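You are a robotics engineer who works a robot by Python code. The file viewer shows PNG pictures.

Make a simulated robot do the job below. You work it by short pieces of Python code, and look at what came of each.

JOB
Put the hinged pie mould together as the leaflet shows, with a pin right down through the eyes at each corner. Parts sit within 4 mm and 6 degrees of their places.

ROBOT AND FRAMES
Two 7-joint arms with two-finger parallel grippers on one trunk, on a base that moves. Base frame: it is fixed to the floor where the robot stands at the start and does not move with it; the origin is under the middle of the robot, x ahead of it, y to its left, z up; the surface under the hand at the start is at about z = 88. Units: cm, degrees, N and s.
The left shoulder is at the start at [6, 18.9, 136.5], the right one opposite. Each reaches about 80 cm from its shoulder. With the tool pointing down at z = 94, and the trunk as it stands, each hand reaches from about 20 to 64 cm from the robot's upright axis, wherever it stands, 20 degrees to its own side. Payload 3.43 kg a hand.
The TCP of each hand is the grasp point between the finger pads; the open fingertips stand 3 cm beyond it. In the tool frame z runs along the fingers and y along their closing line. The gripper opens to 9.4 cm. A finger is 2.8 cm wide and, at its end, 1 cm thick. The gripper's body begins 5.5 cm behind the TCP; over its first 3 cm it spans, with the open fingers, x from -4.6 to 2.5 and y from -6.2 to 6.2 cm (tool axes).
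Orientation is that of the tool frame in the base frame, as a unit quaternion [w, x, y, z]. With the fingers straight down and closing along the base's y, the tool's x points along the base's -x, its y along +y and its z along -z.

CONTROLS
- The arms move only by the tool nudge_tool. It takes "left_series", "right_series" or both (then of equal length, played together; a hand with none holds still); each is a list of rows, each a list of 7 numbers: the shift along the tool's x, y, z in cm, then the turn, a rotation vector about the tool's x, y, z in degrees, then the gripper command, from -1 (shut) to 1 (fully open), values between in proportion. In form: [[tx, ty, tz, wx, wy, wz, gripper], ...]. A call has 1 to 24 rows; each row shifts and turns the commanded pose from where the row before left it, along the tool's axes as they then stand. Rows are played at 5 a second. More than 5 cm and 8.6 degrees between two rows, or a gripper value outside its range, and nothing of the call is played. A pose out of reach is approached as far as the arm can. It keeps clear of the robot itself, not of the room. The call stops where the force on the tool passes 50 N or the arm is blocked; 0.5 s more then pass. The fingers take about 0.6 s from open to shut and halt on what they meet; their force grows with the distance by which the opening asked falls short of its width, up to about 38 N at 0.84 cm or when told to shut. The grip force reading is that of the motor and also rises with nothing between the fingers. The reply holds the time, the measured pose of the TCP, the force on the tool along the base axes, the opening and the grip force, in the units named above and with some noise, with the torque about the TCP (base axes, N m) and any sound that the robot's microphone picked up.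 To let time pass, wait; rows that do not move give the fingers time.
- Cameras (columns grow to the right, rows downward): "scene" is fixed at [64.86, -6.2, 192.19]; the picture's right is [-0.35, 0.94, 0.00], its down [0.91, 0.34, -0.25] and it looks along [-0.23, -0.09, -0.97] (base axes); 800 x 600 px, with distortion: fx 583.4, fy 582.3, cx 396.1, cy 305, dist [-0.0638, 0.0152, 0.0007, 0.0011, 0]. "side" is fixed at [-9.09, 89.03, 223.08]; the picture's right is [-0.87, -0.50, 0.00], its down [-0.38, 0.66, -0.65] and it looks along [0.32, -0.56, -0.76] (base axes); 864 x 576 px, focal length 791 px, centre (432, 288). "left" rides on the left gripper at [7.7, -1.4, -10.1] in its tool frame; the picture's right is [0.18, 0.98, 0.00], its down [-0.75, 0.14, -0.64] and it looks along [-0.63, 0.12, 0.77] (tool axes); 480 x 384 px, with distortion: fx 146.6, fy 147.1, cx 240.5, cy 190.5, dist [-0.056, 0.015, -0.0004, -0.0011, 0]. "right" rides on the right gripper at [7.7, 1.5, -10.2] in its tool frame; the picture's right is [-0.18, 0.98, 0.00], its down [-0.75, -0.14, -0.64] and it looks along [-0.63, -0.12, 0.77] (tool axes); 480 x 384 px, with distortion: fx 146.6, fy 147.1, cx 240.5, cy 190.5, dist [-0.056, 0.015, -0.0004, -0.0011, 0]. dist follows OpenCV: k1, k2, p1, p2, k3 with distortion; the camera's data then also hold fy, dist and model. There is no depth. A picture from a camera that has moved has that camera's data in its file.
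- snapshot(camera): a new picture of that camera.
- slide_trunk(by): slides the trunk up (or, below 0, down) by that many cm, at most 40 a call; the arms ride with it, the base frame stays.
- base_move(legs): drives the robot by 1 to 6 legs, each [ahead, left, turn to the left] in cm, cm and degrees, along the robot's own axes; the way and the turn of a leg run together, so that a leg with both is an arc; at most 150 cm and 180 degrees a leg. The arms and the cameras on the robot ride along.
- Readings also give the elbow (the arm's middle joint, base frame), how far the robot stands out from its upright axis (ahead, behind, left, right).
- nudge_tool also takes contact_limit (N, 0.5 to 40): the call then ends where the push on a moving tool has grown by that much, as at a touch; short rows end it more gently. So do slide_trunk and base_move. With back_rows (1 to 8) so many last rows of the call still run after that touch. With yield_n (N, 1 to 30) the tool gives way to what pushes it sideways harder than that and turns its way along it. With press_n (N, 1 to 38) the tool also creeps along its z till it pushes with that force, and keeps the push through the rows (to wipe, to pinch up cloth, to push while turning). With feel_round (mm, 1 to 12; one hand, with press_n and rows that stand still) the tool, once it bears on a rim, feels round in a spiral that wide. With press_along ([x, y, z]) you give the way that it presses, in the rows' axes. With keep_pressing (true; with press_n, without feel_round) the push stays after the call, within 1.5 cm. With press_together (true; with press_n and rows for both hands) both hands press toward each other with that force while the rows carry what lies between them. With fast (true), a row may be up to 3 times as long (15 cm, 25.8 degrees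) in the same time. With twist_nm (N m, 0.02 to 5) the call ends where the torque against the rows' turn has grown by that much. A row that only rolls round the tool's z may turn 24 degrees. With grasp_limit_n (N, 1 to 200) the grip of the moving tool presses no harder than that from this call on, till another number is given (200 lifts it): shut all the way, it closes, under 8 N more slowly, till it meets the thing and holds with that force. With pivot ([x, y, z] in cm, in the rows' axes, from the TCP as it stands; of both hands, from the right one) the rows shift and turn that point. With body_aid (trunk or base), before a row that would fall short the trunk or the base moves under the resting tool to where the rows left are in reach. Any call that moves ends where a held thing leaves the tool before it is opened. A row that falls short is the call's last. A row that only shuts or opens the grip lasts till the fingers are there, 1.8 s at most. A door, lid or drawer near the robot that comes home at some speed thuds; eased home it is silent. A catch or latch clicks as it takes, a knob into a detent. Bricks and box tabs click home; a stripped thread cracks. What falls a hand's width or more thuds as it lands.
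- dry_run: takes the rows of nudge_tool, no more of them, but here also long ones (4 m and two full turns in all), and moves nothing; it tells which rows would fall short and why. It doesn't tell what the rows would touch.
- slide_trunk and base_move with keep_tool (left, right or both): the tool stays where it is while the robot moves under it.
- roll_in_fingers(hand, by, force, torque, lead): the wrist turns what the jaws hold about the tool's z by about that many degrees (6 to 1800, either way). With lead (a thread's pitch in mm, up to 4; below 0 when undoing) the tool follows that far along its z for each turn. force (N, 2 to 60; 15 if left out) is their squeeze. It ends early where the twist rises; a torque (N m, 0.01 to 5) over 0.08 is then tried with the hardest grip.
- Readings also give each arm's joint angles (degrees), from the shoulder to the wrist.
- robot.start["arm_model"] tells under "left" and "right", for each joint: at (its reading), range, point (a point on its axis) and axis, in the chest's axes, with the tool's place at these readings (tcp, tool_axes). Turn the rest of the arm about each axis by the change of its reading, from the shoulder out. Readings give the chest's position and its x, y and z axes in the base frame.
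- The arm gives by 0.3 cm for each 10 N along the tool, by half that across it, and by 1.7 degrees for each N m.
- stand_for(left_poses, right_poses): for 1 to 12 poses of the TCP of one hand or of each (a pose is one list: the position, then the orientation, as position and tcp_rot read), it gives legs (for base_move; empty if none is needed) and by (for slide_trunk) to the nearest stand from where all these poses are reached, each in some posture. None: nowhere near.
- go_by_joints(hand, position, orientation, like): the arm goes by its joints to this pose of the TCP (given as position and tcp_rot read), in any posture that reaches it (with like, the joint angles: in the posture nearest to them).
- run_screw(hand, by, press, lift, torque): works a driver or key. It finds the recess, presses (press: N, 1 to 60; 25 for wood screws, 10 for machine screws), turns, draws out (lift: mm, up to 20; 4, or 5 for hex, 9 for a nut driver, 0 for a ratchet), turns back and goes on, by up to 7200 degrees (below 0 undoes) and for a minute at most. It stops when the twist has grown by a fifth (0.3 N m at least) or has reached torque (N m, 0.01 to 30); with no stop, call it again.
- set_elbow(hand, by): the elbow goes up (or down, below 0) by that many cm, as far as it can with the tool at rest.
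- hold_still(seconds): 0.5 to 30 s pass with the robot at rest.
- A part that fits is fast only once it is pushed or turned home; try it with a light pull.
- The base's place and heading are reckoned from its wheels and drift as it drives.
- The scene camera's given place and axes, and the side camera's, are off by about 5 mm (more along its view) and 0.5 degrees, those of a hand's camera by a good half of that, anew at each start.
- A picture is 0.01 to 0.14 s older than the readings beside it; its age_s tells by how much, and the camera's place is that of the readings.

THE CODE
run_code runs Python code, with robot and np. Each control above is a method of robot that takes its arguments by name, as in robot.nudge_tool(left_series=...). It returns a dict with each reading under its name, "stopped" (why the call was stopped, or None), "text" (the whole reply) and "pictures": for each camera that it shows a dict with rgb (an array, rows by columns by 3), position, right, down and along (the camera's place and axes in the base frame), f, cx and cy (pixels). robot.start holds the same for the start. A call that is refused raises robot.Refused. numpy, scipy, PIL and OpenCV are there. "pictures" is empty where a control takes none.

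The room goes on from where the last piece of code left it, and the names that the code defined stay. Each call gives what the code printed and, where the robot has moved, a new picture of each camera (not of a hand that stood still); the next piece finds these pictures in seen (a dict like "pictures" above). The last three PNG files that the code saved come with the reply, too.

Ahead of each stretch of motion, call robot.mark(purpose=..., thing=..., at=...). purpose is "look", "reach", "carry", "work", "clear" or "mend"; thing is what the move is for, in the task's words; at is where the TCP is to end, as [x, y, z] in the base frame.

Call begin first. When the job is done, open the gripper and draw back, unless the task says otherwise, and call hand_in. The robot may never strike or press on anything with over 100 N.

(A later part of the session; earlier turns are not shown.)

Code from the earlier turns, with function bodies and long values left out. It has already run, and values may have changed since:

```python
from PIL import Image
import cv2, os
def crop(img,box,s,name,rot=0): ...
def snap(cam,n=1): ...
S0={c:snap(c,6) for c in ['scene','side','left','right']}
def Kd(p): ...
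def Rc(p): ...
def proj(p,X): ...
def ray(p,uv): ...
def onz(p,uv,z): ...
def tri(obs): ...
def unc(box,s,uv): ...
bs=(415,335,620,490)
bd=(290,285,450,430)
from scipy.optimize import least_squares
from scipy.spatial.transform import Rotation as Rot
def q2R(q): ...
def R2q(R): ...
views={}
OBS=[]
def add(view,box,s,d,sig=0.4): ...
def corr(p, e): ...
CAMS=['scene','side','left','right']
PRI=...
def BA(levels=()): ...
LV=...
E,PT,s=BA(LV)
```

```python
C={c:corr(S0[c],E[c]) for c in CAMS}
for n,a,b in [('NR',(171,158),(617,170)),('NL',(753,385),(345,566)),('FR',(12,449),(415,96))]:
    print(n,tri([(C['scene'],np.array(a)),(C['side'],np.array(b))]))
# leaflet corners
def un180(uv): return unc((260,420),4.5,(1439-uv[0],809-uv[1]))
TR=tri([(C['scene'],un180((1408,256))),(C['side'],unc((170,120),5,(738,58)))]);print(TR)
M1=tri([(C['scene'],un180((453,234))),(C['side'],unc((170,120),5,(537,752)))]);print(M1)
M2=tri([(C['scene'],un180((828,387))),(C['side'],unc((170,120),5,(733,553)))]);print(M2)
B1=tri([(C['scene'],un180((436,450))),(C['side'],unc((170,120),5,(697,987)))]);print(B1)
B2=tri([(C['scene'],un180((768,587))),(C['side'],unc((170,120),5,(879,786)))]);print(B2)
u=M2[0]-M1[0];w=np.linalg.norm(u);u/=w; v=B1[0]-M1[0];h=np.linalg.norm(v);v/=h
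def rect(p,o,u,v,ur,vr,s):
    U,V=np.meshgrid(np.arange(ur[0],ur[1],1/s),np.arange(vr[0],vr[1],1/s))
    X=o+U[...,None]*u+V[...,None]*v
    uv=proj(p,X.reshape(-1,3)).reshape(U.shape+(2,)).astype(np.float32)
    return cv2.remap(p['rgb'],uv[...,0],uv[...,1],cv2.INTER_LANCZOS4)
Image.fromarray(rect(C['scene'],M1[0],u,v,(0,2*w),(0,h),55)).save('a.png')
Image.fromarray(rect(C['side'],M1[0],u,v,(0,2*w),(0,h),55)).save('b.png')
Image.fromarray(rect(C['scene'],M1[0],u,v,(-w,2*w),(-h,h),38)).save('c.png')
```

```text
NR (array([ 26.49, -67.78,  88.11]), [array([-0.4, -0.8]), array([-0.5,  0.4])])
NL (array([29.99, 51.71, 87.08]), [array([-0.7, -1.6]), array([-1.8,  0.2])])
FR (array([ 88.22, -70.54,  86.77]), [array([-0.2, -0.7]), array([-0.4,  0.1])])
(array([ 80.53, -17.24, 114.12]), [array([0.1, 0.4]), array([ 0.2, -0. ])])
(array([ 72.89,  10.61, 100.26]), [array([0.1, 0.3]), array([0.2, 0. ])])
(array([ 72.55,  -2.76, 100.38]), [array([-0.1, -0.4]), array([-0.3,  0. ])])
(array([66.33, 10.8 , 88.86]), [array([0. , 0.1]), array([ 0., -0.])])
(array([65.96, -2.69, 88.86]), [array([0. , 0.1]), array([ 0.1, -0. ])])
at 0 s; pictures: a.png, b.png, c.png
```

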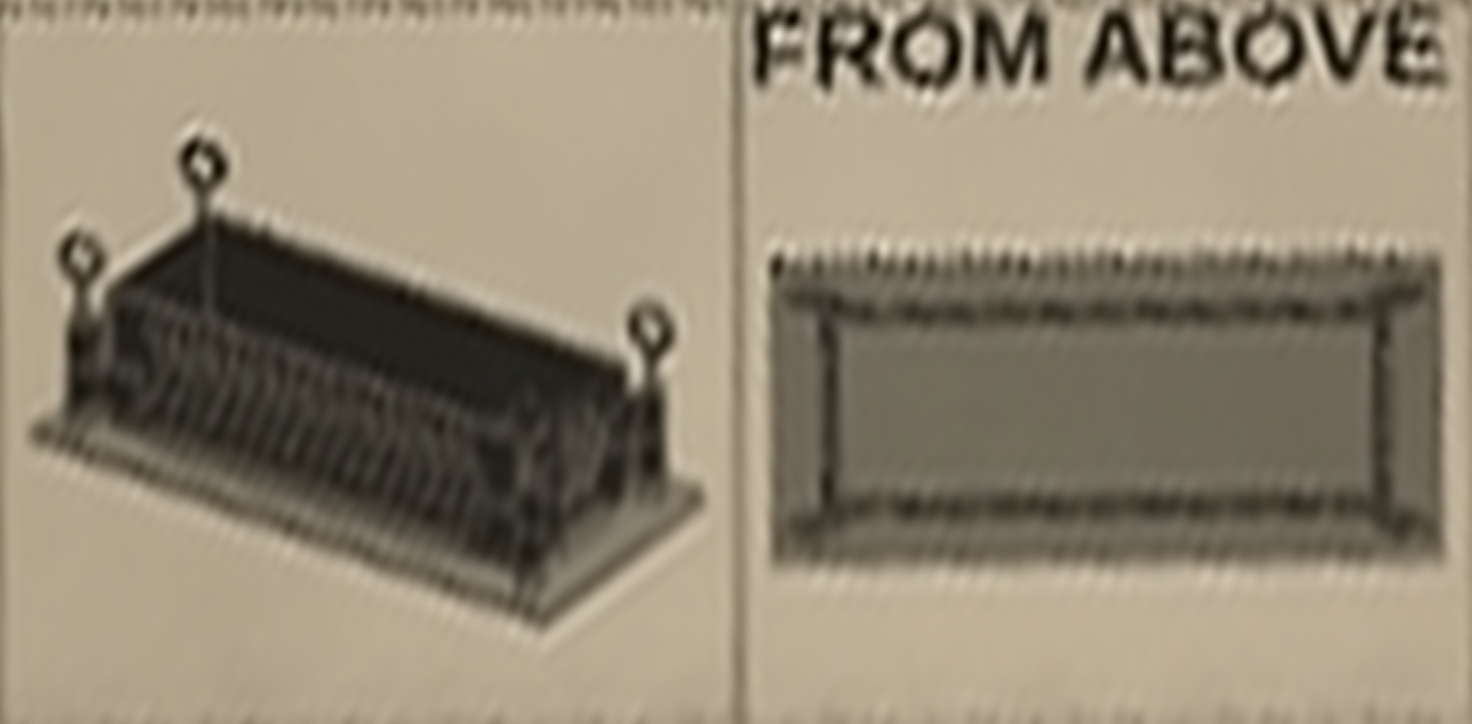

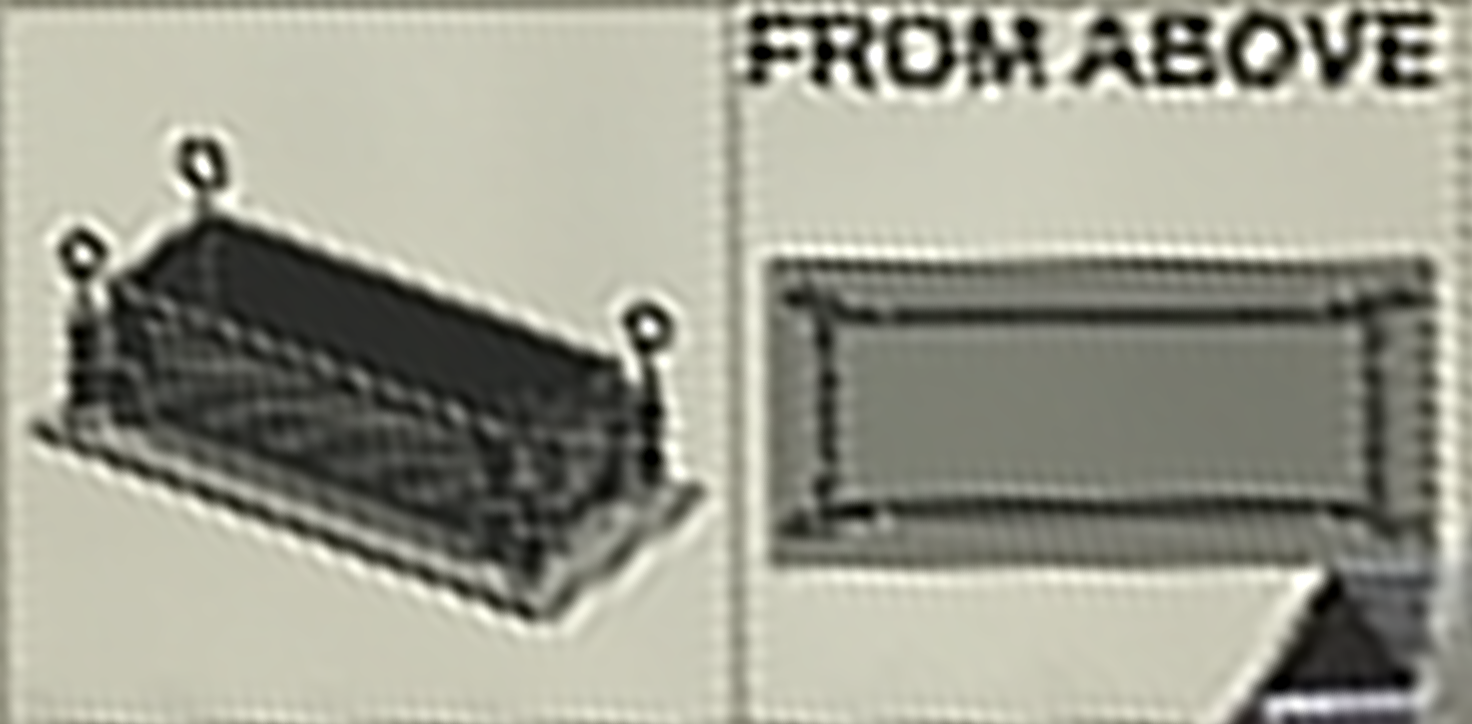

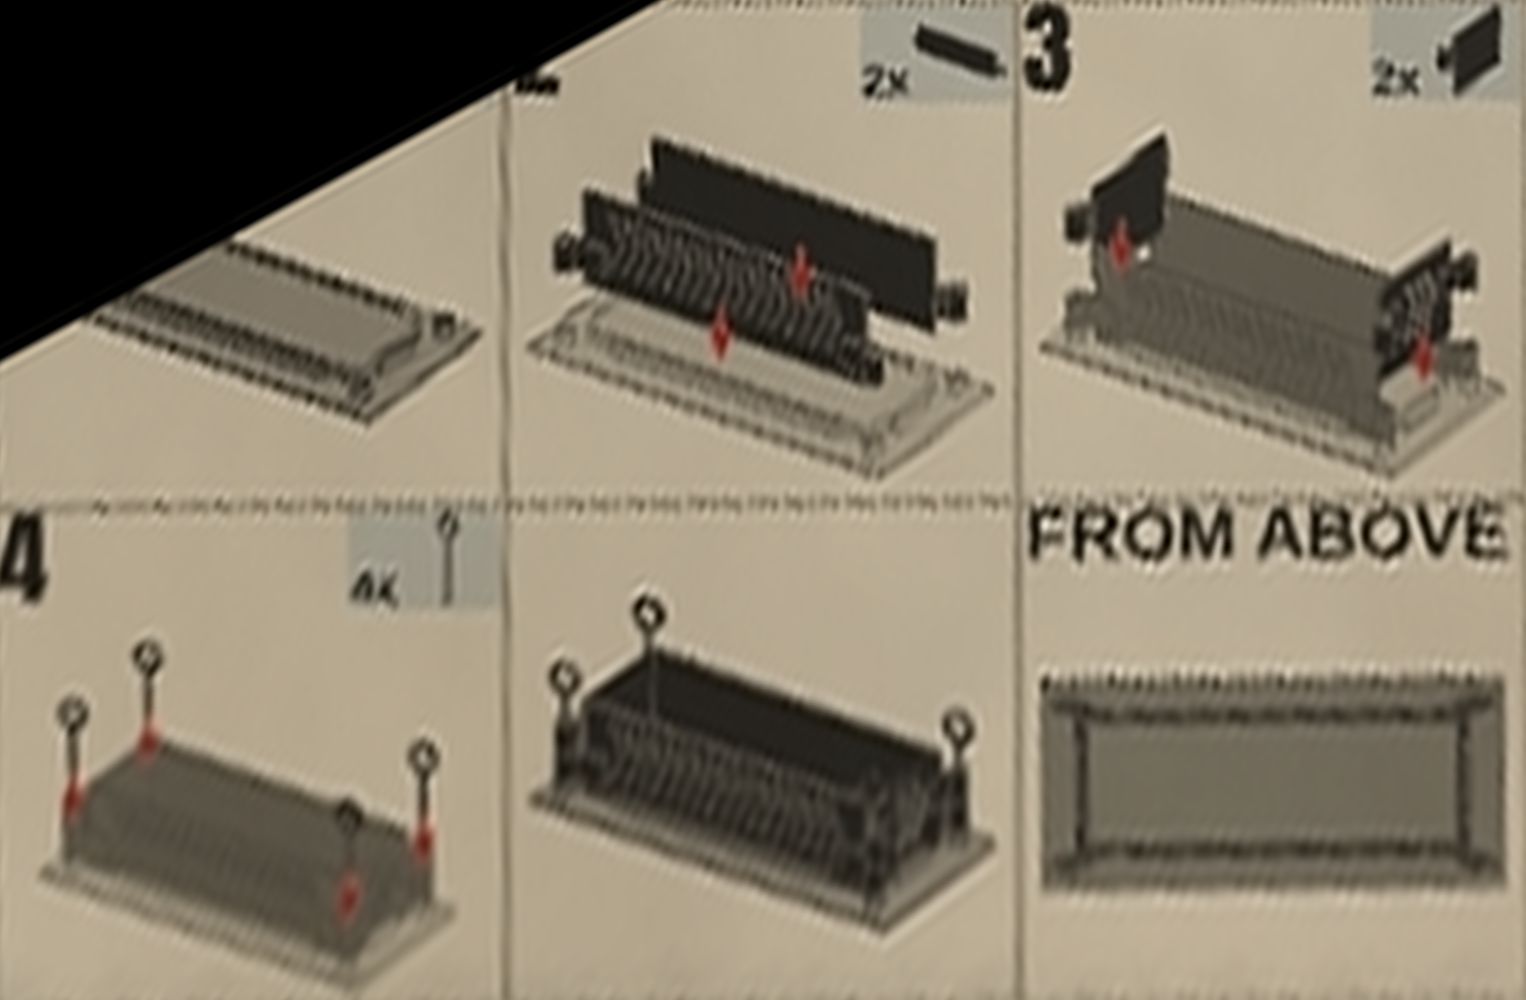

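```python
def Rdown(psi): return Rot.from_euler('z',psi,degrees=True).as_matrix()@np.diag([-1.,1,-1])
def pose(p,psi): return [float(a) for a in list(p)+list(R2q(Rdown(psi)))]
for n,uv in dict(ramp_edge1=(425,75),ramp_edge2=(356,225),ramp_mid=(350,120),baseR=(433,215),baseR2=(420,250),baseL=(558,235),baseL2=(541,298),baseRear=(462,184)).items():
    print(n,onz(C['scene'],uv,0),onz(C['scene'],uv,20),onz(C['scene'],uv,28))
for n,uv in dict(ramp_edge1=(592,432),ramp_edge2=(864,560),baseF1=(478,545),baseF2=(515,475),baseR=(560,462),baseR2=(635,495),shelf=(380,572),shelf2=(537,395)).items():
    print(n,onz(C['side'],uv,0),onz(C['side'],uv,20),onz(C['side'],uv,28))
ps=[pose((44.7,-37.5,97),88),pose((50.2,-37.7,97),88),pose((55.4,-44.8,97),88),pose((55.9,-30.9,97),-92),pose((55.4,-44.8,112),88),pose((50.2,23.9,97),0),pose((50.2,23.9,110),0),pose((55.3,24.8,100),-90),pose((55.3,24.8,112),-90),pose((44.3,-18.5,100),0)]
print('L',robot.stand_for(left_poses=ps))
print('R',robot.stand_for(right_poses=ps))
```

```text
ramp_edge1 [-71.51 -43.81   0.  ] [-57.34 -39.9   20.  ] [-51.67 -38.34  28.  ]
ramp_edge2 [ -4.57 -45.76   0.  ] [  2.63 -41.65  20.  ] [  5.51 -40.    28.  ]
ramp_mid [-43.06 -63.38   0.  ] [-31.85 -57.43  20.  ] [-27.37 -55.06  28.  ]
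baseR [-17.74 -21.57   0.  ] [ -9.17 -19.97  20.  ] [ -5.74 -19.33  28.  ]
baseR2 [ -3.69 -21.41   0.  ] [  3.42 -19.83  20.  ] [  6.26 -19.2   28.  ]
baseL [-26.26  22.38   0.  ] [-16.81  19.4   20.  ] [-13.02  18.21  28.  ]
baseL2 [-1.93 23.38  0.  ] [ 4.99 20.3  20.  ] [ 7.76 19.07 28.  ]
baseRear [-32.86 -15.8    0.  ] [-22.72 -14.81  20.  ] [-18.66 -14.41  28.  ]
ramp_edge1 [ 10.43 -47.93   0.  ] [  8.66 -35.65  20.  ] [  7.96 -30.74  28.  ]
ramp_edge2 [-73.07 -47.96   0.  ] [-67.35 -35.68  20.  ] [-65.07 -30.76  28.  ]
baseF1 [24.75  3.19  0.  ] [21.7  10.89 20.  ] [20.48 13.97 28.  ]
baseF2 [ 25.19 -22.1    0.  ] [ 22.1  -12.14  20.  ] [20.86 -8.15 28.  ]
baseR [ 14.98 -33.07   0.  ] [ 12.81 -22.12  20.  ] [ 11.94 -17.75  28.  ]
baseR2 [ -9.18 -34.25   0.  ] [ -9.19 -23.19  20.  ] [ -9.19 -18.77  28.  ]
shelf [45.16 24.    0.  ] [40.28 29.83 20.  ] [38.33 32.16 28.  ]
shelf2 [ 31.6  -51.83  -0.  ] [ 27.94 -39.2   20.  ] [ 26.47 -34.15  28.  ]
L {'stopped': None, 'text': 'legs: None\nby: None', 'legs': None, 'by': None, 'pictures': {}}
R {'stopped': None, 'text': 'legs: [[0.0, -7.5, 0.0], [0.0, 0.0, 60.0]]\nby: 0.0', 'legs': [[0.0, -7.5, 0.0], [0.0, 0.0, 60.0]], 'by': 0.0, 'pictures': {}}
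at 0 s; pictures: scene, side
```

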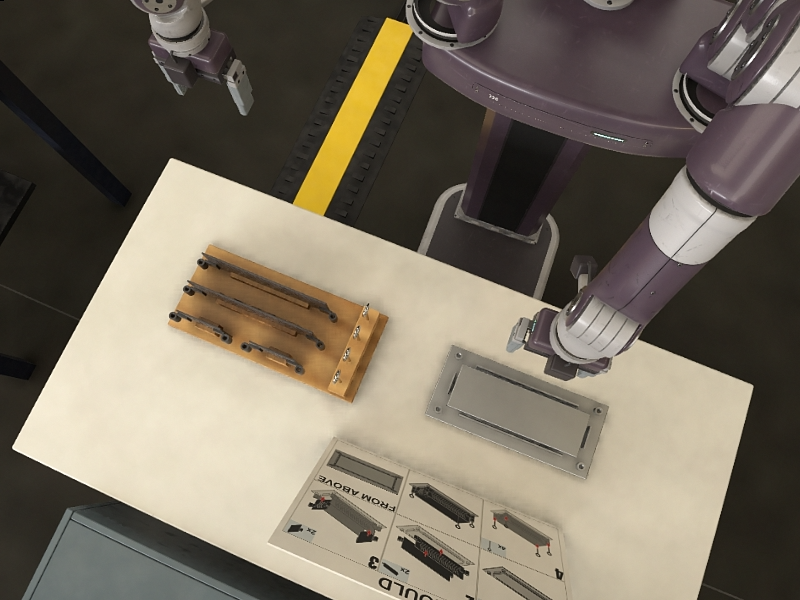

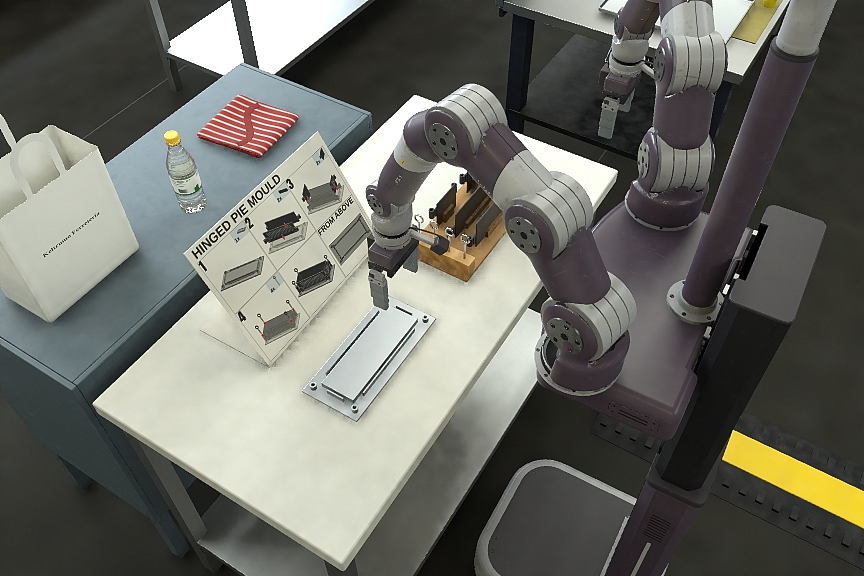

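```python
def overlay(p,box,s,name,lines=(),pts=(),gamma=1.0,interp=Image.BICUBIC):
    x0,y0,x1,y1=box
    img=p['rgb']
    if gamma!=1: img=(255*(img/255.)**gamma).astype(np.uint8)
    im=np.array(Image.fromarray(img).crop(box).resize((int((x1-x0)*s),int((y1-y0)*s)),interp))
    def f(X): return ((proj(p,X)-[x0,y0]+0.5)*s-0.5)
    for L,col in lines:
        L=np.array(L,float)
        D=np.concatenate([np.linspace(L[i],L[i+1],12 if len(L)<12 else 2) for i in range(len(L)-1)])
        ok=((D-p['position'])@Rc(p)[2])>1
        if ok.sum()>1: cv2.polylines(im,[(np.clip(f(D[ok]),-1e5,1e5)*16).astype(np.int32)],False,col,1,cv2.LINE_AA,4)
    for X,col in pts:
        u=f(X)[0]; cv2.drawMarker(im,(int(round(u[0])),int(round(u[1]))),col,cv2.MARKER_CROSS,9,1)
    if name: Image.fromarray(im).save(name)
    return im
def rr(hx,hy,r,z):
    o=[]
    for k,(sx,sy) in enumerate([(1,1),(-1,1),(-1,-1),(1,-1)]):
        for a in np.radians(np.linspace(90*k,90*k+90,6)): o.append([sx*(hx-r)+r*np.cos(a),sy*(hy-r)+r*np.sin(a),z])
    return o+o[:1]
L=[(rr(23,20,10,24),(255,0,0)),([(28.5+.029*y,y,20) for y in (-60,50)],(0,255,0)),([(33.5+.029*y,y,20) for y in (-60,50)],(0,255,255)),([(-70,-47,0),(20,-47,0)],(255,0,255))]
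overlay(C['side'],(150,330,864,576),2,'a.png',L,gamma=0.6)
overlay(C['scene'],(250,0,620,320),3,'b.png',L,gamma=0.6)
```

```text
at 0 s; pictures: a.png, b.png
```

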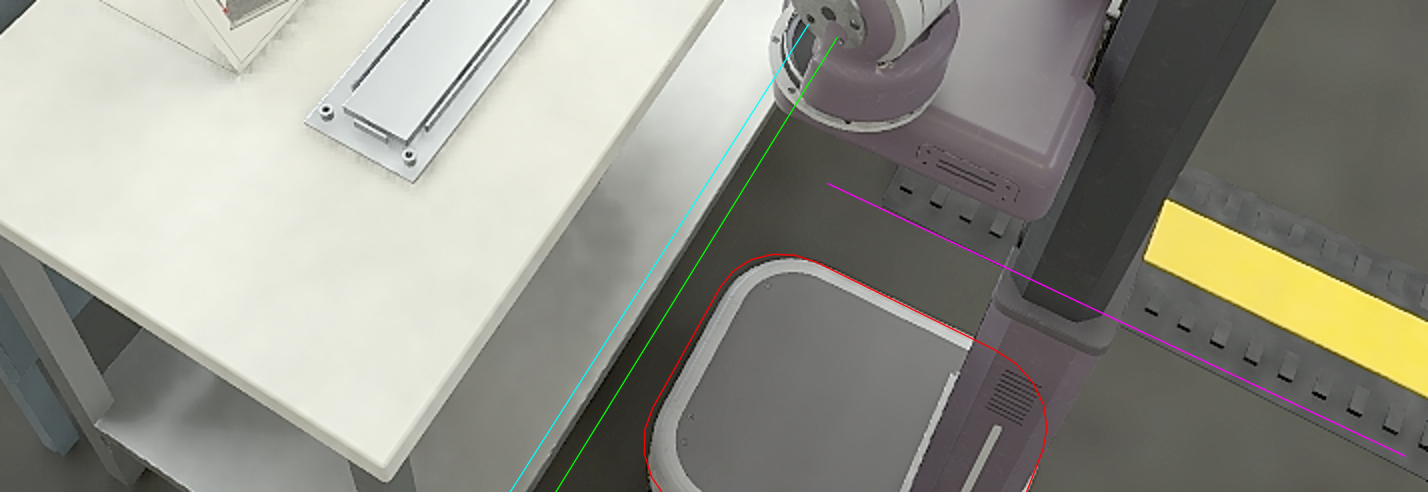

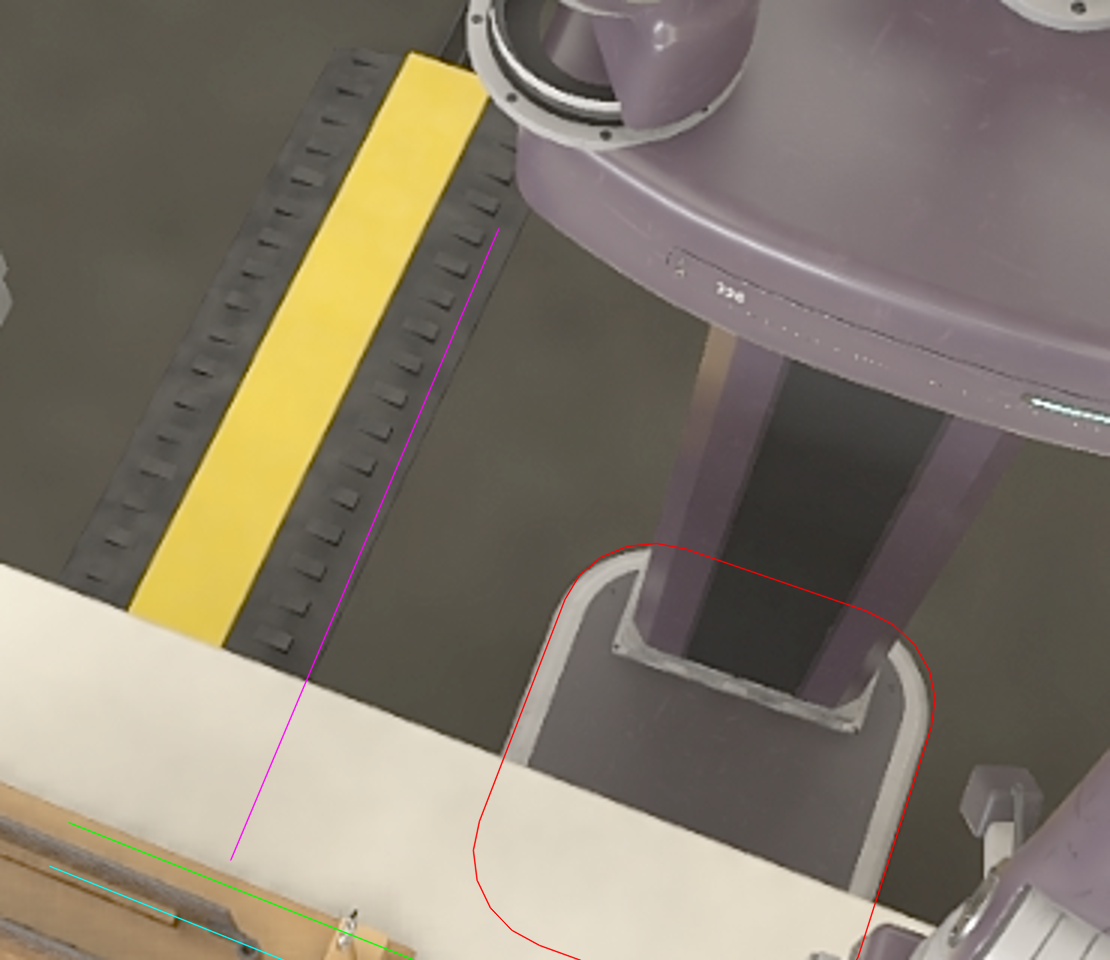

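```python
tests={'S1 only':[pose((55.4,-44.8,97),-92)],
'S2+FL':[pose((55.9,-30.9,97),-92),pose((55.3,24.8,100),-90)],
'S2+L2+FL':[pose((55.9,-30.9,97),-92),pose((50.2,-37.7,97),-92),pose((55.3,24.8,100),-90)],
'S1+FL':[pose((55.4,-44.8,97),-92),pose((55.3,24.8,100),-90)],
'S1+FL+NR':[pose((55.4,-44.8,97),-92),pose((55.3,24.8,100),90),pose((44.4,-1.2,100),90),pose((44.4,-1.2,110),90)],
'far':[pose((70,19,97),0)],'far2':[pose((78,19,97),0)]}
for k,v in tests.items(): print(k,robot.stand_for(left_poses=v)['text'].replace('\n',' '))
AM=robot.start['arm_model']
def fk(hand,q):
    m=AM[hand];T=np.eye(4);pts=[]
    for i in range(7):
        a=np.array(m['axis'][i]);p=np.array(m['point'][i])
        pts.append(T[:3,:3]@p+T[:3,3])
        R=Rot.from_rotvec(a/np.linalg.norm(a)*np.radians(q[i]-m['at'][i])).as_matrix()
        M=np.eye(4);M[:3,:3]=R;M[:3,3]=p-R@p;T=T@M
    return T[:3,:3]@m['tcp']+T[:3,3],T[:3,:3]@np.array(m['tool_axes']).T,pts
def ik(hand,p,R,base,ch):
    Rb=Rot.from_euler('z',base[2],degrees=True).as_matrix()
    pl=Rb.T@(np.array(p)-[base[0],base[1],ch]);Rl=Rb.T@R
    m=AM[hand];rg=np.array(m['range'])
    q0=np.array(m['at'],float);az=np.degrees(np.arctan2(pl[1]-m['point'][0][1],pl[0]-5.84));psi=np.degrees(np.arctan2(-Rl[0,1],Rl[1,1]))
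    q0[0]=az if hand=='left' else -az;q0[6]=((psi-az+180)%360-180)*(1 if hand=='left' else -1)
    q0=np.clip(q0,rg[:,0]+3,rg[:,1]-3)
    def r(q):
        a,b,_=fk(hand,q);return np.r_[a-pl,20*Rot.from_matrix(b.T@Rl).as_rotvec(),1e-3*(q-q0)]
    s=least_squares(r,q0,bounds=(rg[:,0]+2,rg[:,1]-2));return s.x,np.linalg.norm(s.fun[:6])
T=[((44.7,-35,97),-92),((50.2,-35,97),-92),((55.4,-44.8,97),-92),((55.4,-44.8,110),-92),((55.9,-30.9,97),88),((50.2,23.9,97),0),((49.5,-.4,97),0),((55.3,24.8,100),90),((44.4,-1.2,100),90),((44.4,-1.2,111),90),((44.3,-18.5,111),0)]
for base in [(0,-15,-45),(0,-16,-35),(2,-19,-20)]:
  for ch in (136.4,128):
    print(base,ch,[round(ik('left',p,Rdown(a),base,ch)[1],1) for p,a in T])
for p,a in T: print(p,a,ik('left',p,Rdown(a),(0,-15,-45),132))
```

```text
S1 only legs: [[7.5, -7.5, 0.0], [0.0, 0.0, -90.0]] by: 0.0
S2+FL legs: [[0.0, 0.0, -60.0]] by: -20.0
S2+L2+FL legs: [[7.5, 7.5, 0.0], [0.0, 0.0, -90.0]] by: -10.0
S1+FL legs: [[7.5, 7.5, 0.0], [0.0, 0.0, -90.0]] by: -10.0
S1+FL+NR legs: [[7.5, 7.5, 0.0], [0.0, 0.0, -90.0]] by: -10.0
far legs: [[7.5, 7.5, 0.0], [0.0, 0.0, -90.0]] by: -10.0
far2 legs: [[7.5, 22.5, 0.0], [0.0, 0.0, -90.0]] by: -20.0
(0, -15, -45) 136.4 [np.float64(0.0), np.float64(0.0), np.float64(0.0), np.float64(0.0), np.float64(0.0), np.float64(0.0), np.float64(0.0), np.float64(0.0), np.float64(0.0), np.float64(0.0), np.float64(0.0)]
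(0, -15, -45) 128 [np.float64(0.0), np.float64(0.0), np.float64(0.0), np.float64(1.1), np.float64(0.0), np.float64(0.0), np.float64(0.0), np.float64(0.0), np.float64(0.0), np.float64(0.0), np.float64(0.0)]
(0, -16, -35) 136.4 [np.float64(0.0), np.float64(0.0), np.float64(1.0), np.float64(1.0), np.float64(0.0), np.float64(0.0), np.float64(0.0), np.float64(0.0), np.float64(0.0), np.float64(0.0), np.float64(0.0)]
(0, -16, -35) 128 [np.float64(0.0), np.float64(0.0), np.float64(0.7), np.float64(2.2), np.float64(0.0), np.float64(0.0), np.float64(0.0), np.float64(0.0), np.float64(0.0), np.float64(0.0), np.float64(0.0)]
(2, -19, -20) 136.4 [np.float64(0.0), np.float64(0.0), np.float64(2.0), np.float64(1.8), np.float64(0.0), np.float64(0.0), np.float64(0.0), np.float64(0.0), np.float64(0.0), np.float64(0.0), np.float64(0.0)]
(2, -19, -20) 128 [np.float64(0.0), np.float64(0.0), np.float64(1.5), np.float64(2.9), np.float64(0.0), np.float64(0.0), np.float64(0.0), np.float64(0.0), np.float64(0.0), np.float64(0.0), np.float64(0.0)]
(44.7, -35, 97) -92 (array([ -2.24,  52.87,  22.08,  88.47,  -0.22,  16.67, -44.55]), np.float64(5.757747016448378e-05))
(50.2, -35, 97) -92 (array([  3.04,  58.55,  17.37,  80.34,  -0.17,  23.82, -49.88]), np.float64(0.0001181317755423475))
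(55.4, -44.8, 97) -92 (array([ -0.98,  81.8 ,   1.07,  48.82,  -0.08,  48.4 , -45.97]), np.float64(0.000787172509383274))
(55.4, -44.8, 110) -92 (array([ -0.99,  69.04, -12.23,  69.28,  -0.08,  53.  , -45.96]), np.float64(0.384771891732175))
(55.9, -30.9, 97) 88 (array([ 11.66,  61.87,  14.79,  75.68,  -0.17,  27.72, 121.49]), np.float64(0.00017301103780885122))
(50.2, 23.9, 97) 0 (array([ 87.2 ,  58.65,  17.16,  80.04,  -0.18,  24.09, -42.04]), np.float64(0.00012116408602927507))
(49.5, -0.4, 97) 0 (array([ 54.39,  43.84,  30.96, 101.68,  -1.6 ,   3.52,  -7.79]), np.float64(0.0002070312543935585))
(55.3, 24.8, 100) 90 (array([83.94, 61.88, 11.34, 71.96, -0.14, 34.77, 51.17]), np.float64(0.00024274697740010465))
(44.4, -1.2, 100) 90 (array([ 54.49,  34.09,  34.68, 113.81,   2.17,  -2.6 ,  78.35]), np.float64(0.000329454328608655))
(44.4, -1.2, 111) 90 (array([ 54.45,  15.68,  25.62, 124.91,  -0.41,  13.79,  80.95]), np.float64(0.00016431516903753817))
(44.3, -18.5, 111) 0 (array([ 19.32,  18.72,  24.16, 120.16,  -0.3 ,  17.02,  25.96]), np.float64(0.0001339727025713366))
at 0 s; pictures: scene, side
```

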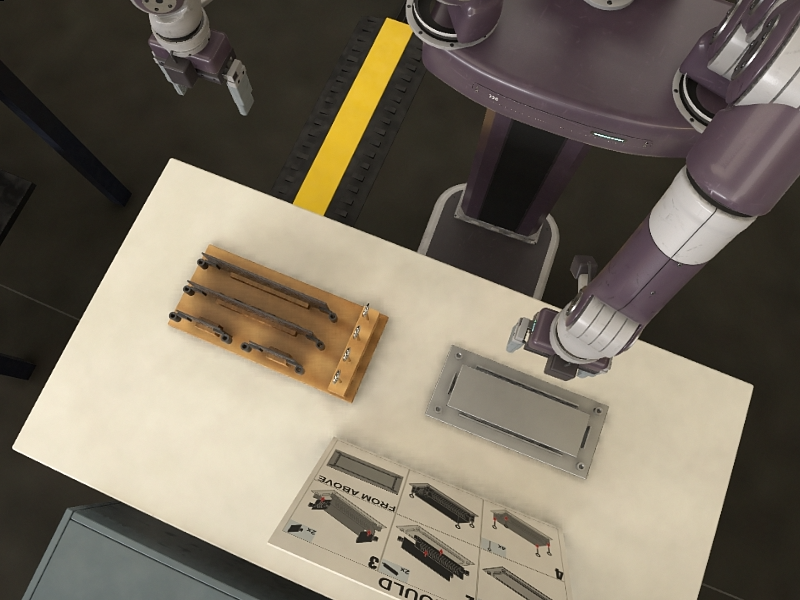

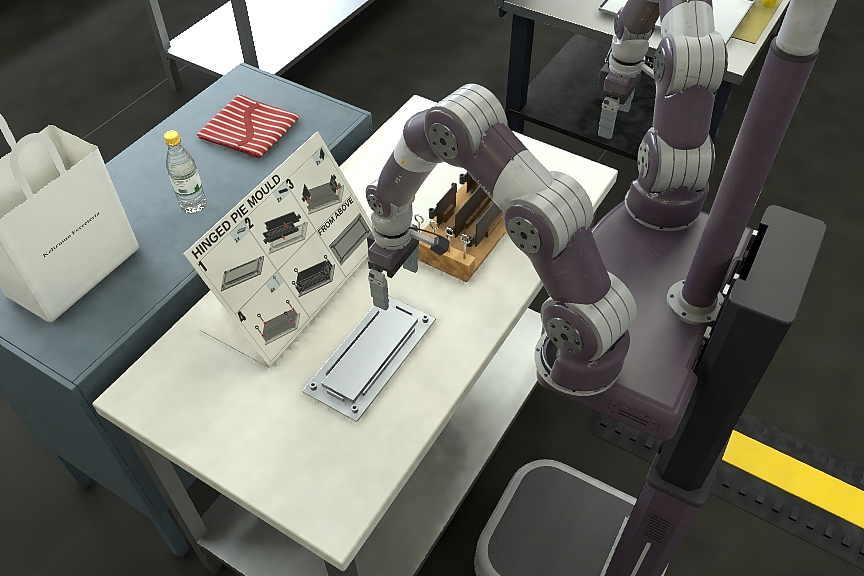

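```python
robot.mark(purpose='reach',thing='first long wall in the rack',at=[33.9,-43,113.7])
r=robot.base_move(legs=[[-1,-14,0],[0,0,-52]])
print(r['text']); last=r
```

```text
t: 3.9
left_position: [33.91, -43.26, 113.87]
left_tcp_rot: [-0.001, 0.439, 0.899, 0.001]
left_ft_force: [0.4, 0.4, -0.3]
left_wrist_torque: [-0.02, -0.03, 0.02]
left_opening: 9.4
left_grip_force: 0.0
left_joint angles: [-13.4, 33.9, 18.4, 99.7, -0.1, 28.1, 13.5]
left_elbow: [27.4, -28.87, 156.58]
right_position: [-24.3, -64.36, 119.06]
right_tcp_rot: [0.0, 0.439, 0.899, 0.001]
right_ft_force: [0.2, 0.0, 0.6]
right_wrist_torque: [0.01, -0.01, -0.01]
right_opening: 9.42
right_grip_force: 0.0
right_joint angles: [57.8, 18.1, 25.1, 104.5, 0.0, 32.3, -57.8]
right_elbow: [-18.13, -47.8, 160.69]
trunk travel left (down, up): [-93.7, 5.3]
robot x, y, heading: [-0.99, -14.41, -51.6]
stands out: [49.3, 25.5, 26.6, 55.4]
chest position: [-1.01, -14.55, 136.45]
chest axes: [[0.6157, -0.788, -0.0014], [0.788, 0.6157, 0.001], [0.0001, -0.0018, 1.0]]
at 4 s; pictures: scene, right, left, side
```

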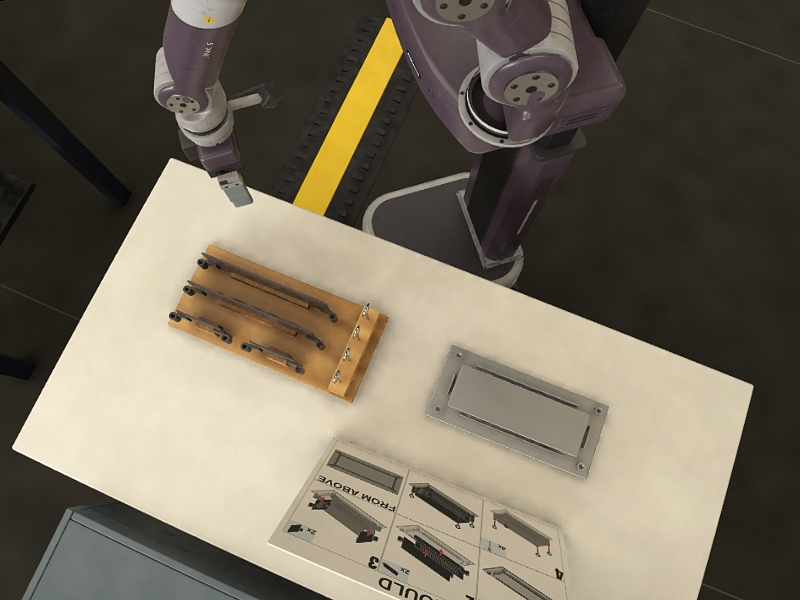

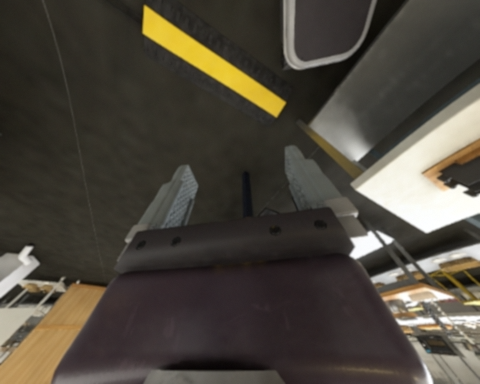

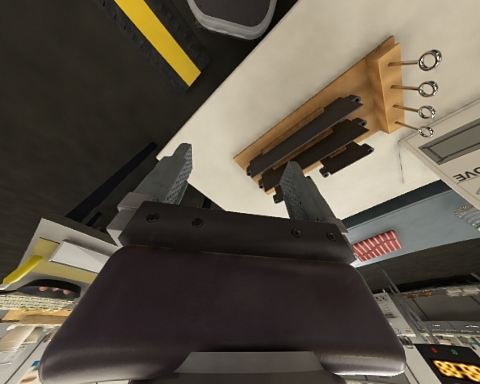

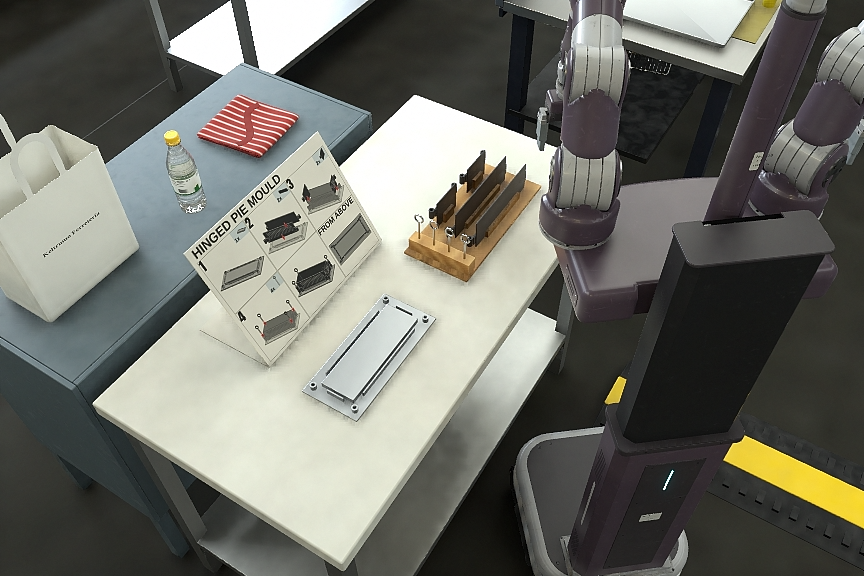

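```python
def snap(cam,n=4):
    ps=[robot.snapshot(camera=cam)['pictures'][cam] for i in range(n)]
    p=dict(ps[-1]); p['rgb']=np.clip(np.mean([a['rgb'].astype(float) for a in ps],0)+0.5,0,255).astype(np.uint8)
    for k in ['position','right','down','along']: p[k]=np.mean([a[k] for a in ps],0)
    p['psd']=np.std([a['position'] for a in ps],0); p['asd']=np.std([a['along'] for a in ps],0)
    return p
S1={c:snap(c,8) for c in ['scene','side','left']}
print(S1['left']['position'],S1['left']['psd']*10,S1['left']['asd']*1000)
print(robot.snapshot(camera='left').keys())
def crop(img,box,s,name,rot=0,gamma=1):
    if gamma!=1: img=(255*(img/255.)**gamma).astype(np.uint8)
    x0,y0,x1,y1=box
    im=Image.fromarray(img).crop(box).resize((int((x1-x0)*s),int((y1-y0)*s)),Image.BICUBIC)
    im.save(name)
crop(S1['side']['rgb'],(395,140,550,290),8,'a.png',gamma=0.7)
crop(S1['left']['rgb'],(225,25,455,210),6,'b.png',gamma=0.7)
```

```text
[ 27.99 -38.05 124.03] [0. 0. 0.] [0. 0. 0.]
dict_keys(['stopped', 'text', 'taken', 'pictures'])
at 4 s; pictures: a.png, b.png
```

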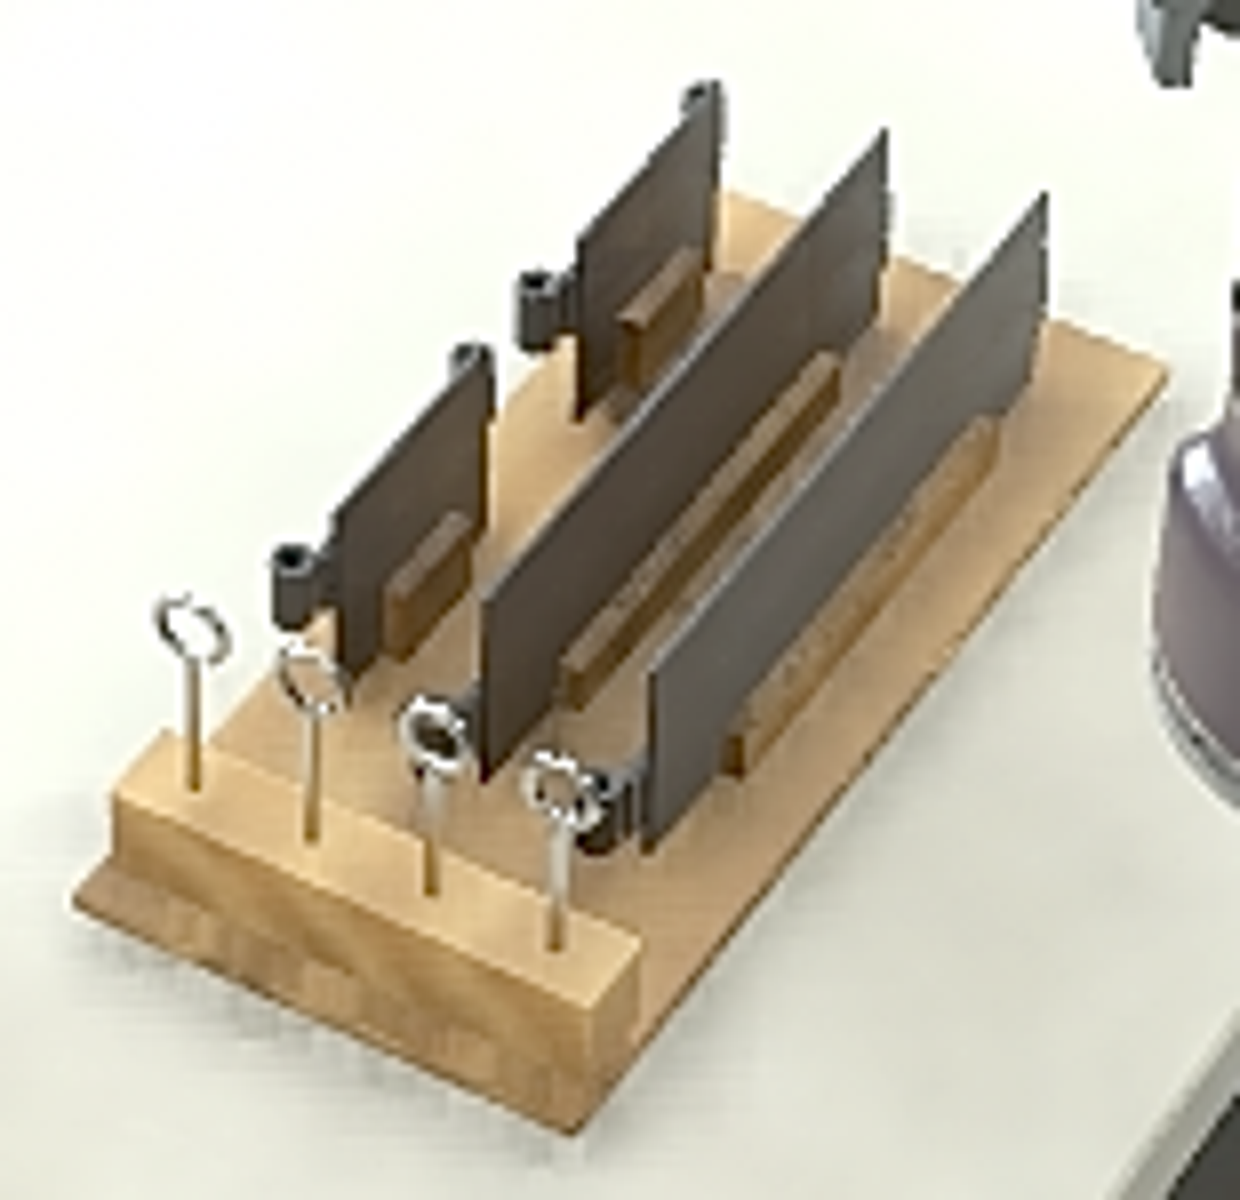

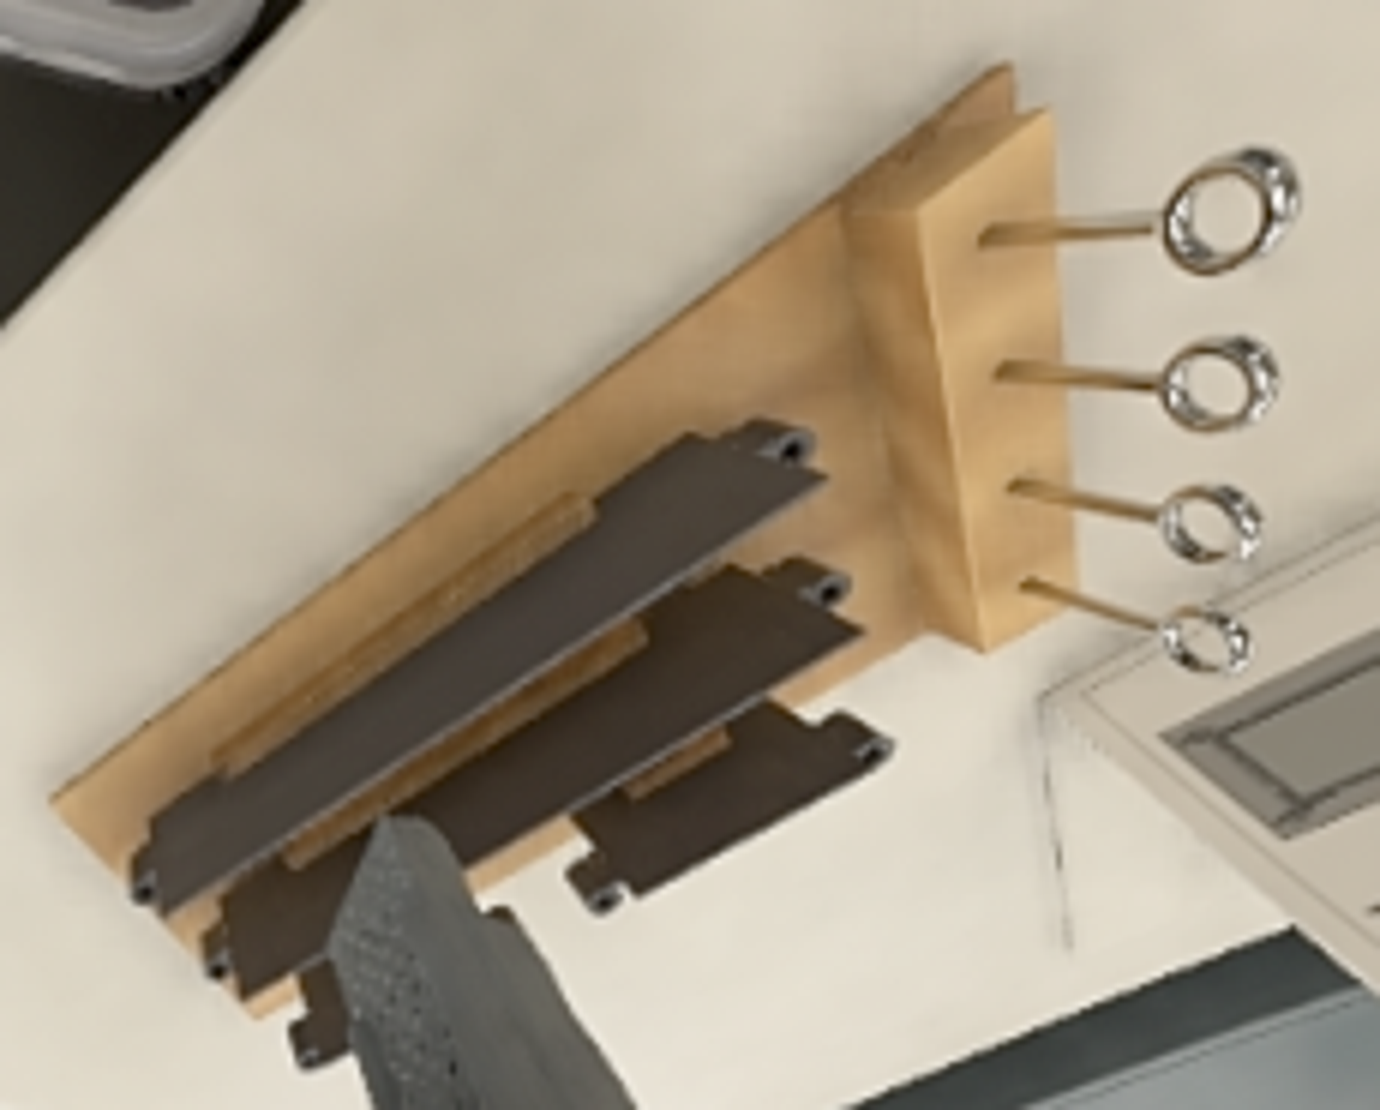

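```python
views['left1']=('left',S1['left']); views['side1']=('side',S1['side'])
add('side1',(395,140),8,dict(kNR=(1168,368),kFL=(72,900),bFL=(111,791),bFR=(165,731),h3=(311,840),h4=(194,789),L1R=(1046,190),L2R=(885,127),S1R=(715,88),S1L=(581,236),eS1R=(701,94)),0.5)
add('left1',(225,25),6,dict(kNR=(50,800),kNL=(1013,63),kFR=(258,1019),bNR=(919,211),bNL=(1050,106),bFR=(984,652),h1=(987,237),h2=(1003,371),h3=(1016,485),h4=(1026,584),p1=(1231,211),p2=(1219,384),p3=(1211,523),p4=(1205,640),
  L1L=(829,477),L1R=(165,915),L2L=(864,631),L2R=(243,1002),eL1L=(792,448),eL2L=(828,590),eL1R=(146,891),eL2R=(218,969),eS2R=(604,901),eS2L=(874,751),S2R=(638,898),eS1R=(310,1058)),0.4)
PRE={'left0','right0'}
def drift(p,d):
    R=Rot.from_euler('z',d[2],degrees=True).as_matrix();q=dict(p)
    q['position']=R@p['position']+[d[0],d[1],0]
    for k in ['right','down','along']: q[k]=R@p[k]
    return q
DIST=[]
def BA(levels=(),verbose=True):
    global E,PT,DR,VN
    from collections import Counter
    cnt=Counter(o[1] for o in OBS)
    inl={n for g in levels for n in g}
    names=[n for n in cnt if cnt[n]>=2 or n in inl]
    X0=[]
    for n in names:
        ob=[(views[v][1],uv) for v,k,uv,s in OBS if k==n]
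        X0.append(PT[n] if n in PT else tri(ob)[0] if len(ob)>1 else onz(ob[0][0],ob[0][1],92))
    idx={n:i for i,n in enumerate(names)}
    hv=[v for v in views if views[v][0] in('left','right')]; n0=27+6*len(hv)
    def cam(v,x):
        c,p=views[v]; i=CAMS.index(c); e=x[6*i:6*i+6]
        if v in hv: j=27+6*hv.index(v); e=e+x[j:j+6]
        q=corr(p,e)
        if c in('scene','side') or v in PRE: q=drift(q,x[24:27])
        return q
    G={}
    for v in views:
        ob=[o for o in OBS if o[0]==v and o[1] in idx]
        if ob: G[v]=([idx[o[1]] for o in ob],np.array([o[2] for o in ob]),np.array([o[3] for o in ob])[:,None])
    def res(x):
        X=x[n0:].reshape(-1,3)
        r=[x[6*i:6*i+6]/PRI[c] for i,c in enumerate(CAMS)]+[x[24:27]/[.3,.3,.5],(x[27:n0].reshape(-1,6)/[.05,.05,.05,.1,.1,.1]).ravel()]
        for v,(ii,uv,sg) in G.items(): r.append(((proj(cam(v,x),X[ii])-uv)/sg).ravel())
        for g in levels:
            z=X[[idx[n] for n in g if n in idx],2]; r.append((z-z.mean())/0.02)
        for g in DIST:
            d=np.array([np.linalg.norm(X[idx[a]]-X[idx[b]]) for a,b in g]); r.append((d-d.mean())/0.01)
        return np.concatenate(r)
    s=least_squares(res,np.r_[np.zeros(n0),np.ravel(X0)],loss='soft_l1')
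    E={c:s.x[6*i:6*i+6] for i,c in enumerate(CAMS)}; DR=s.x[24:27]; PT=dict(zip(names,s.x[n0:].reshape(-1,3)))
    VN={v:cam(v,s.x) for v in views}
    if verbose:
        print(E,'drift',DR,'cost',s.cost,len(s.fun)); print({v:s.x[27+6*j:33+6*j] for j,v in enumerate(hv)})
        for v,k,uv,sg in OBS:
            if k in PT:
                e=proj(VN[v],PT[k])[0]-uv
                if np.linalg.norm(e)>0.9: print('big',v,k,e)
def cc(cam,p):
    q=corr(p,E[cam]); return drift(q,DR) if cam in('scene','side') else q
LV[6].append('S1L'); LV.append(['eL1L','eL1R','eL2L','eL2R'])
DIST[:]=[[('sNR','sNL'),('sFR','sFL'),('eL1L','eL1R'),('eL2L','eL2R')],[('sNR','sFR'),('sNL','sFL'),('eS1L','eS1R'),('eS2L','eS2R')],[('sNR','sFL'),('sNL','sFR')]]
BA(LV)
for k,v in PT.items(): print(k,v)

from scipy.interpolate import PchipInterpolator
def psi_of(R): return np.degrees(np.arctan2(-R[0,1],R[1,1]))
def gcmd(w): return float(np.clip(2*w/9.4-1,-1,1))
def rows_from(p0,R0,seq):
    rows=[];p=np.array(p0,float);R=R0
    for pn,Rn,g in seq:
        rows.append([float(a) for a in list(R.T@(np.array(pn)-p))+list(np.degrees(Rot.from_matrix(R.T@Rn).as_rotvec()))+[g]]);p=np.array(pn,float);R=Rn
    return rows
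def show(r):
    R=q2R(r['left_tcp_rot'])
    print('t',r['t'],'stop',r['stopped'],'pos',r['left_position'],'psi %.2f'%psi_of(R),'zaxis(deg)',np.degrees(R[:2,2]),'F',r['left_ft_force'],'T',r['left_wrist_torque'],'open',r['left_opening'],r['left_grip_force'],'q',r['left_joint angles'],'chest',r['chest position'])
    known=('t:','left_','right_','trunk travel','robot x','stands out','chest ')
    for l in r['text'].split('\n'):
        if not l.startswith(known) or 'mean' in l: print('   >>',l)
```

```text
{'scene': array([ 0.17, -0.24,  0.02, -0.06,  0.3 , -0.22]), 'side': array([ 0.13,  0.01, -0.06, -0.03, -0.05,  0.16]), 'left': array([-0.03,  0.19,  0.24, -0.07,  0.14,  0.16]), 'right': array([ 0.05, -0.05,  0.09,  0.04,  0.03,  0.17])} drift [-0.08  0.23  0.22] cost 38.40727577942689 385
{'left0': array([ 0.  ,  0.01, -0.  , -0.  ,  0.01,  0.01]), 'right0': array([ 0.  , -0.  ,  0.  ,  0.01,  0.01,  0.02]), 'left1': array([-0.  ,  0.  ,  0.01, -0.01,  0.01,  0.01])}
big scene0 L1L [0.2  1.36]
big scene0 L2L [0.47 0.99]
big side0 S2R [-0.08 -2.  ]
big left0 L2L [-1.13 -0.45]
big right0 L1R [ 0.15 -1.17]
sNR [44.45 -0.75 89.57]
sNL [45.06 25.57 89.57]
sFL [55.27 25.33 89.57]
sFR [54.65 -0.99 89.57]
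cNR [42.74 -2.4  88.39]
cNL [43.5  27.41 88.39]
cFL [56.91 27.1  88.39]
cFR [56.22 -2.68 88.38]
rNR [45.73  0.5  89.53]
rNL [46.28 24.29 89.53]
rFL [54.04 24.17 89.53]
rFR [53.45  0.31 89.53]
kNR [ 40.78 -51.88  88.41]
kNL [ 42.09 -14.92  88.4 ]
kFL [ 58.81 -15.48  88.4 ]
kFR [ 57.66 -52.45  88.41]
bNR [ 42.4  -19.46  91.84]
bNL [ 42.42 -16.51  91.84]
bFL [ 58.33 -16.96  91.84]
bFR [ 58.29 -19.96  91.84]
L1R [ 44.45 -48.97  96.18]
L1L [ 45.31 -25.13  96.18]
L2R [ 49.97 -49.19  96.18]
L2L [ 50.79 -25.34  96.17]
S1R [ 55.46 -48.6   96.18]
S2R [ 55.88 -34.67  96.18]
eL1R [ 45.32 -50.26  92.09]
eL1L [ 46.12 -23.95  92.09]
eL2R [ 50.84 -50.44  92.09]
eL2L [ 51.71 -24.13  92.09]
eS1R [ 56.32 -49.54  94.62]
eS1L [ 56.67 -39.34  94.62]
eS2R [ 56.8  -35.58  94.62]
eS2L [ 57.11 -25.38  94.62]
p1 [ 44.34 -18.03  98.2 ]
p2 [ 48.38 -18.12  98.2 ]
p3 [ 52.36 -18.26  98.2 ]
p4 [ 56.33 -18.42  98.19]
h1 [ 44.37 -18.05  91.84]
h2 [ 48.39 -18.15  91.84]
h3 [ 52.41 -18.26  91.84]
h4 [ 56.36 -18.4   91.84]
S2L [ 56.12 -26.03  96.18]
S1L [ 55.74 -40.32  96.18]
at 4 s; pictures: none, as the robot has not moved
```

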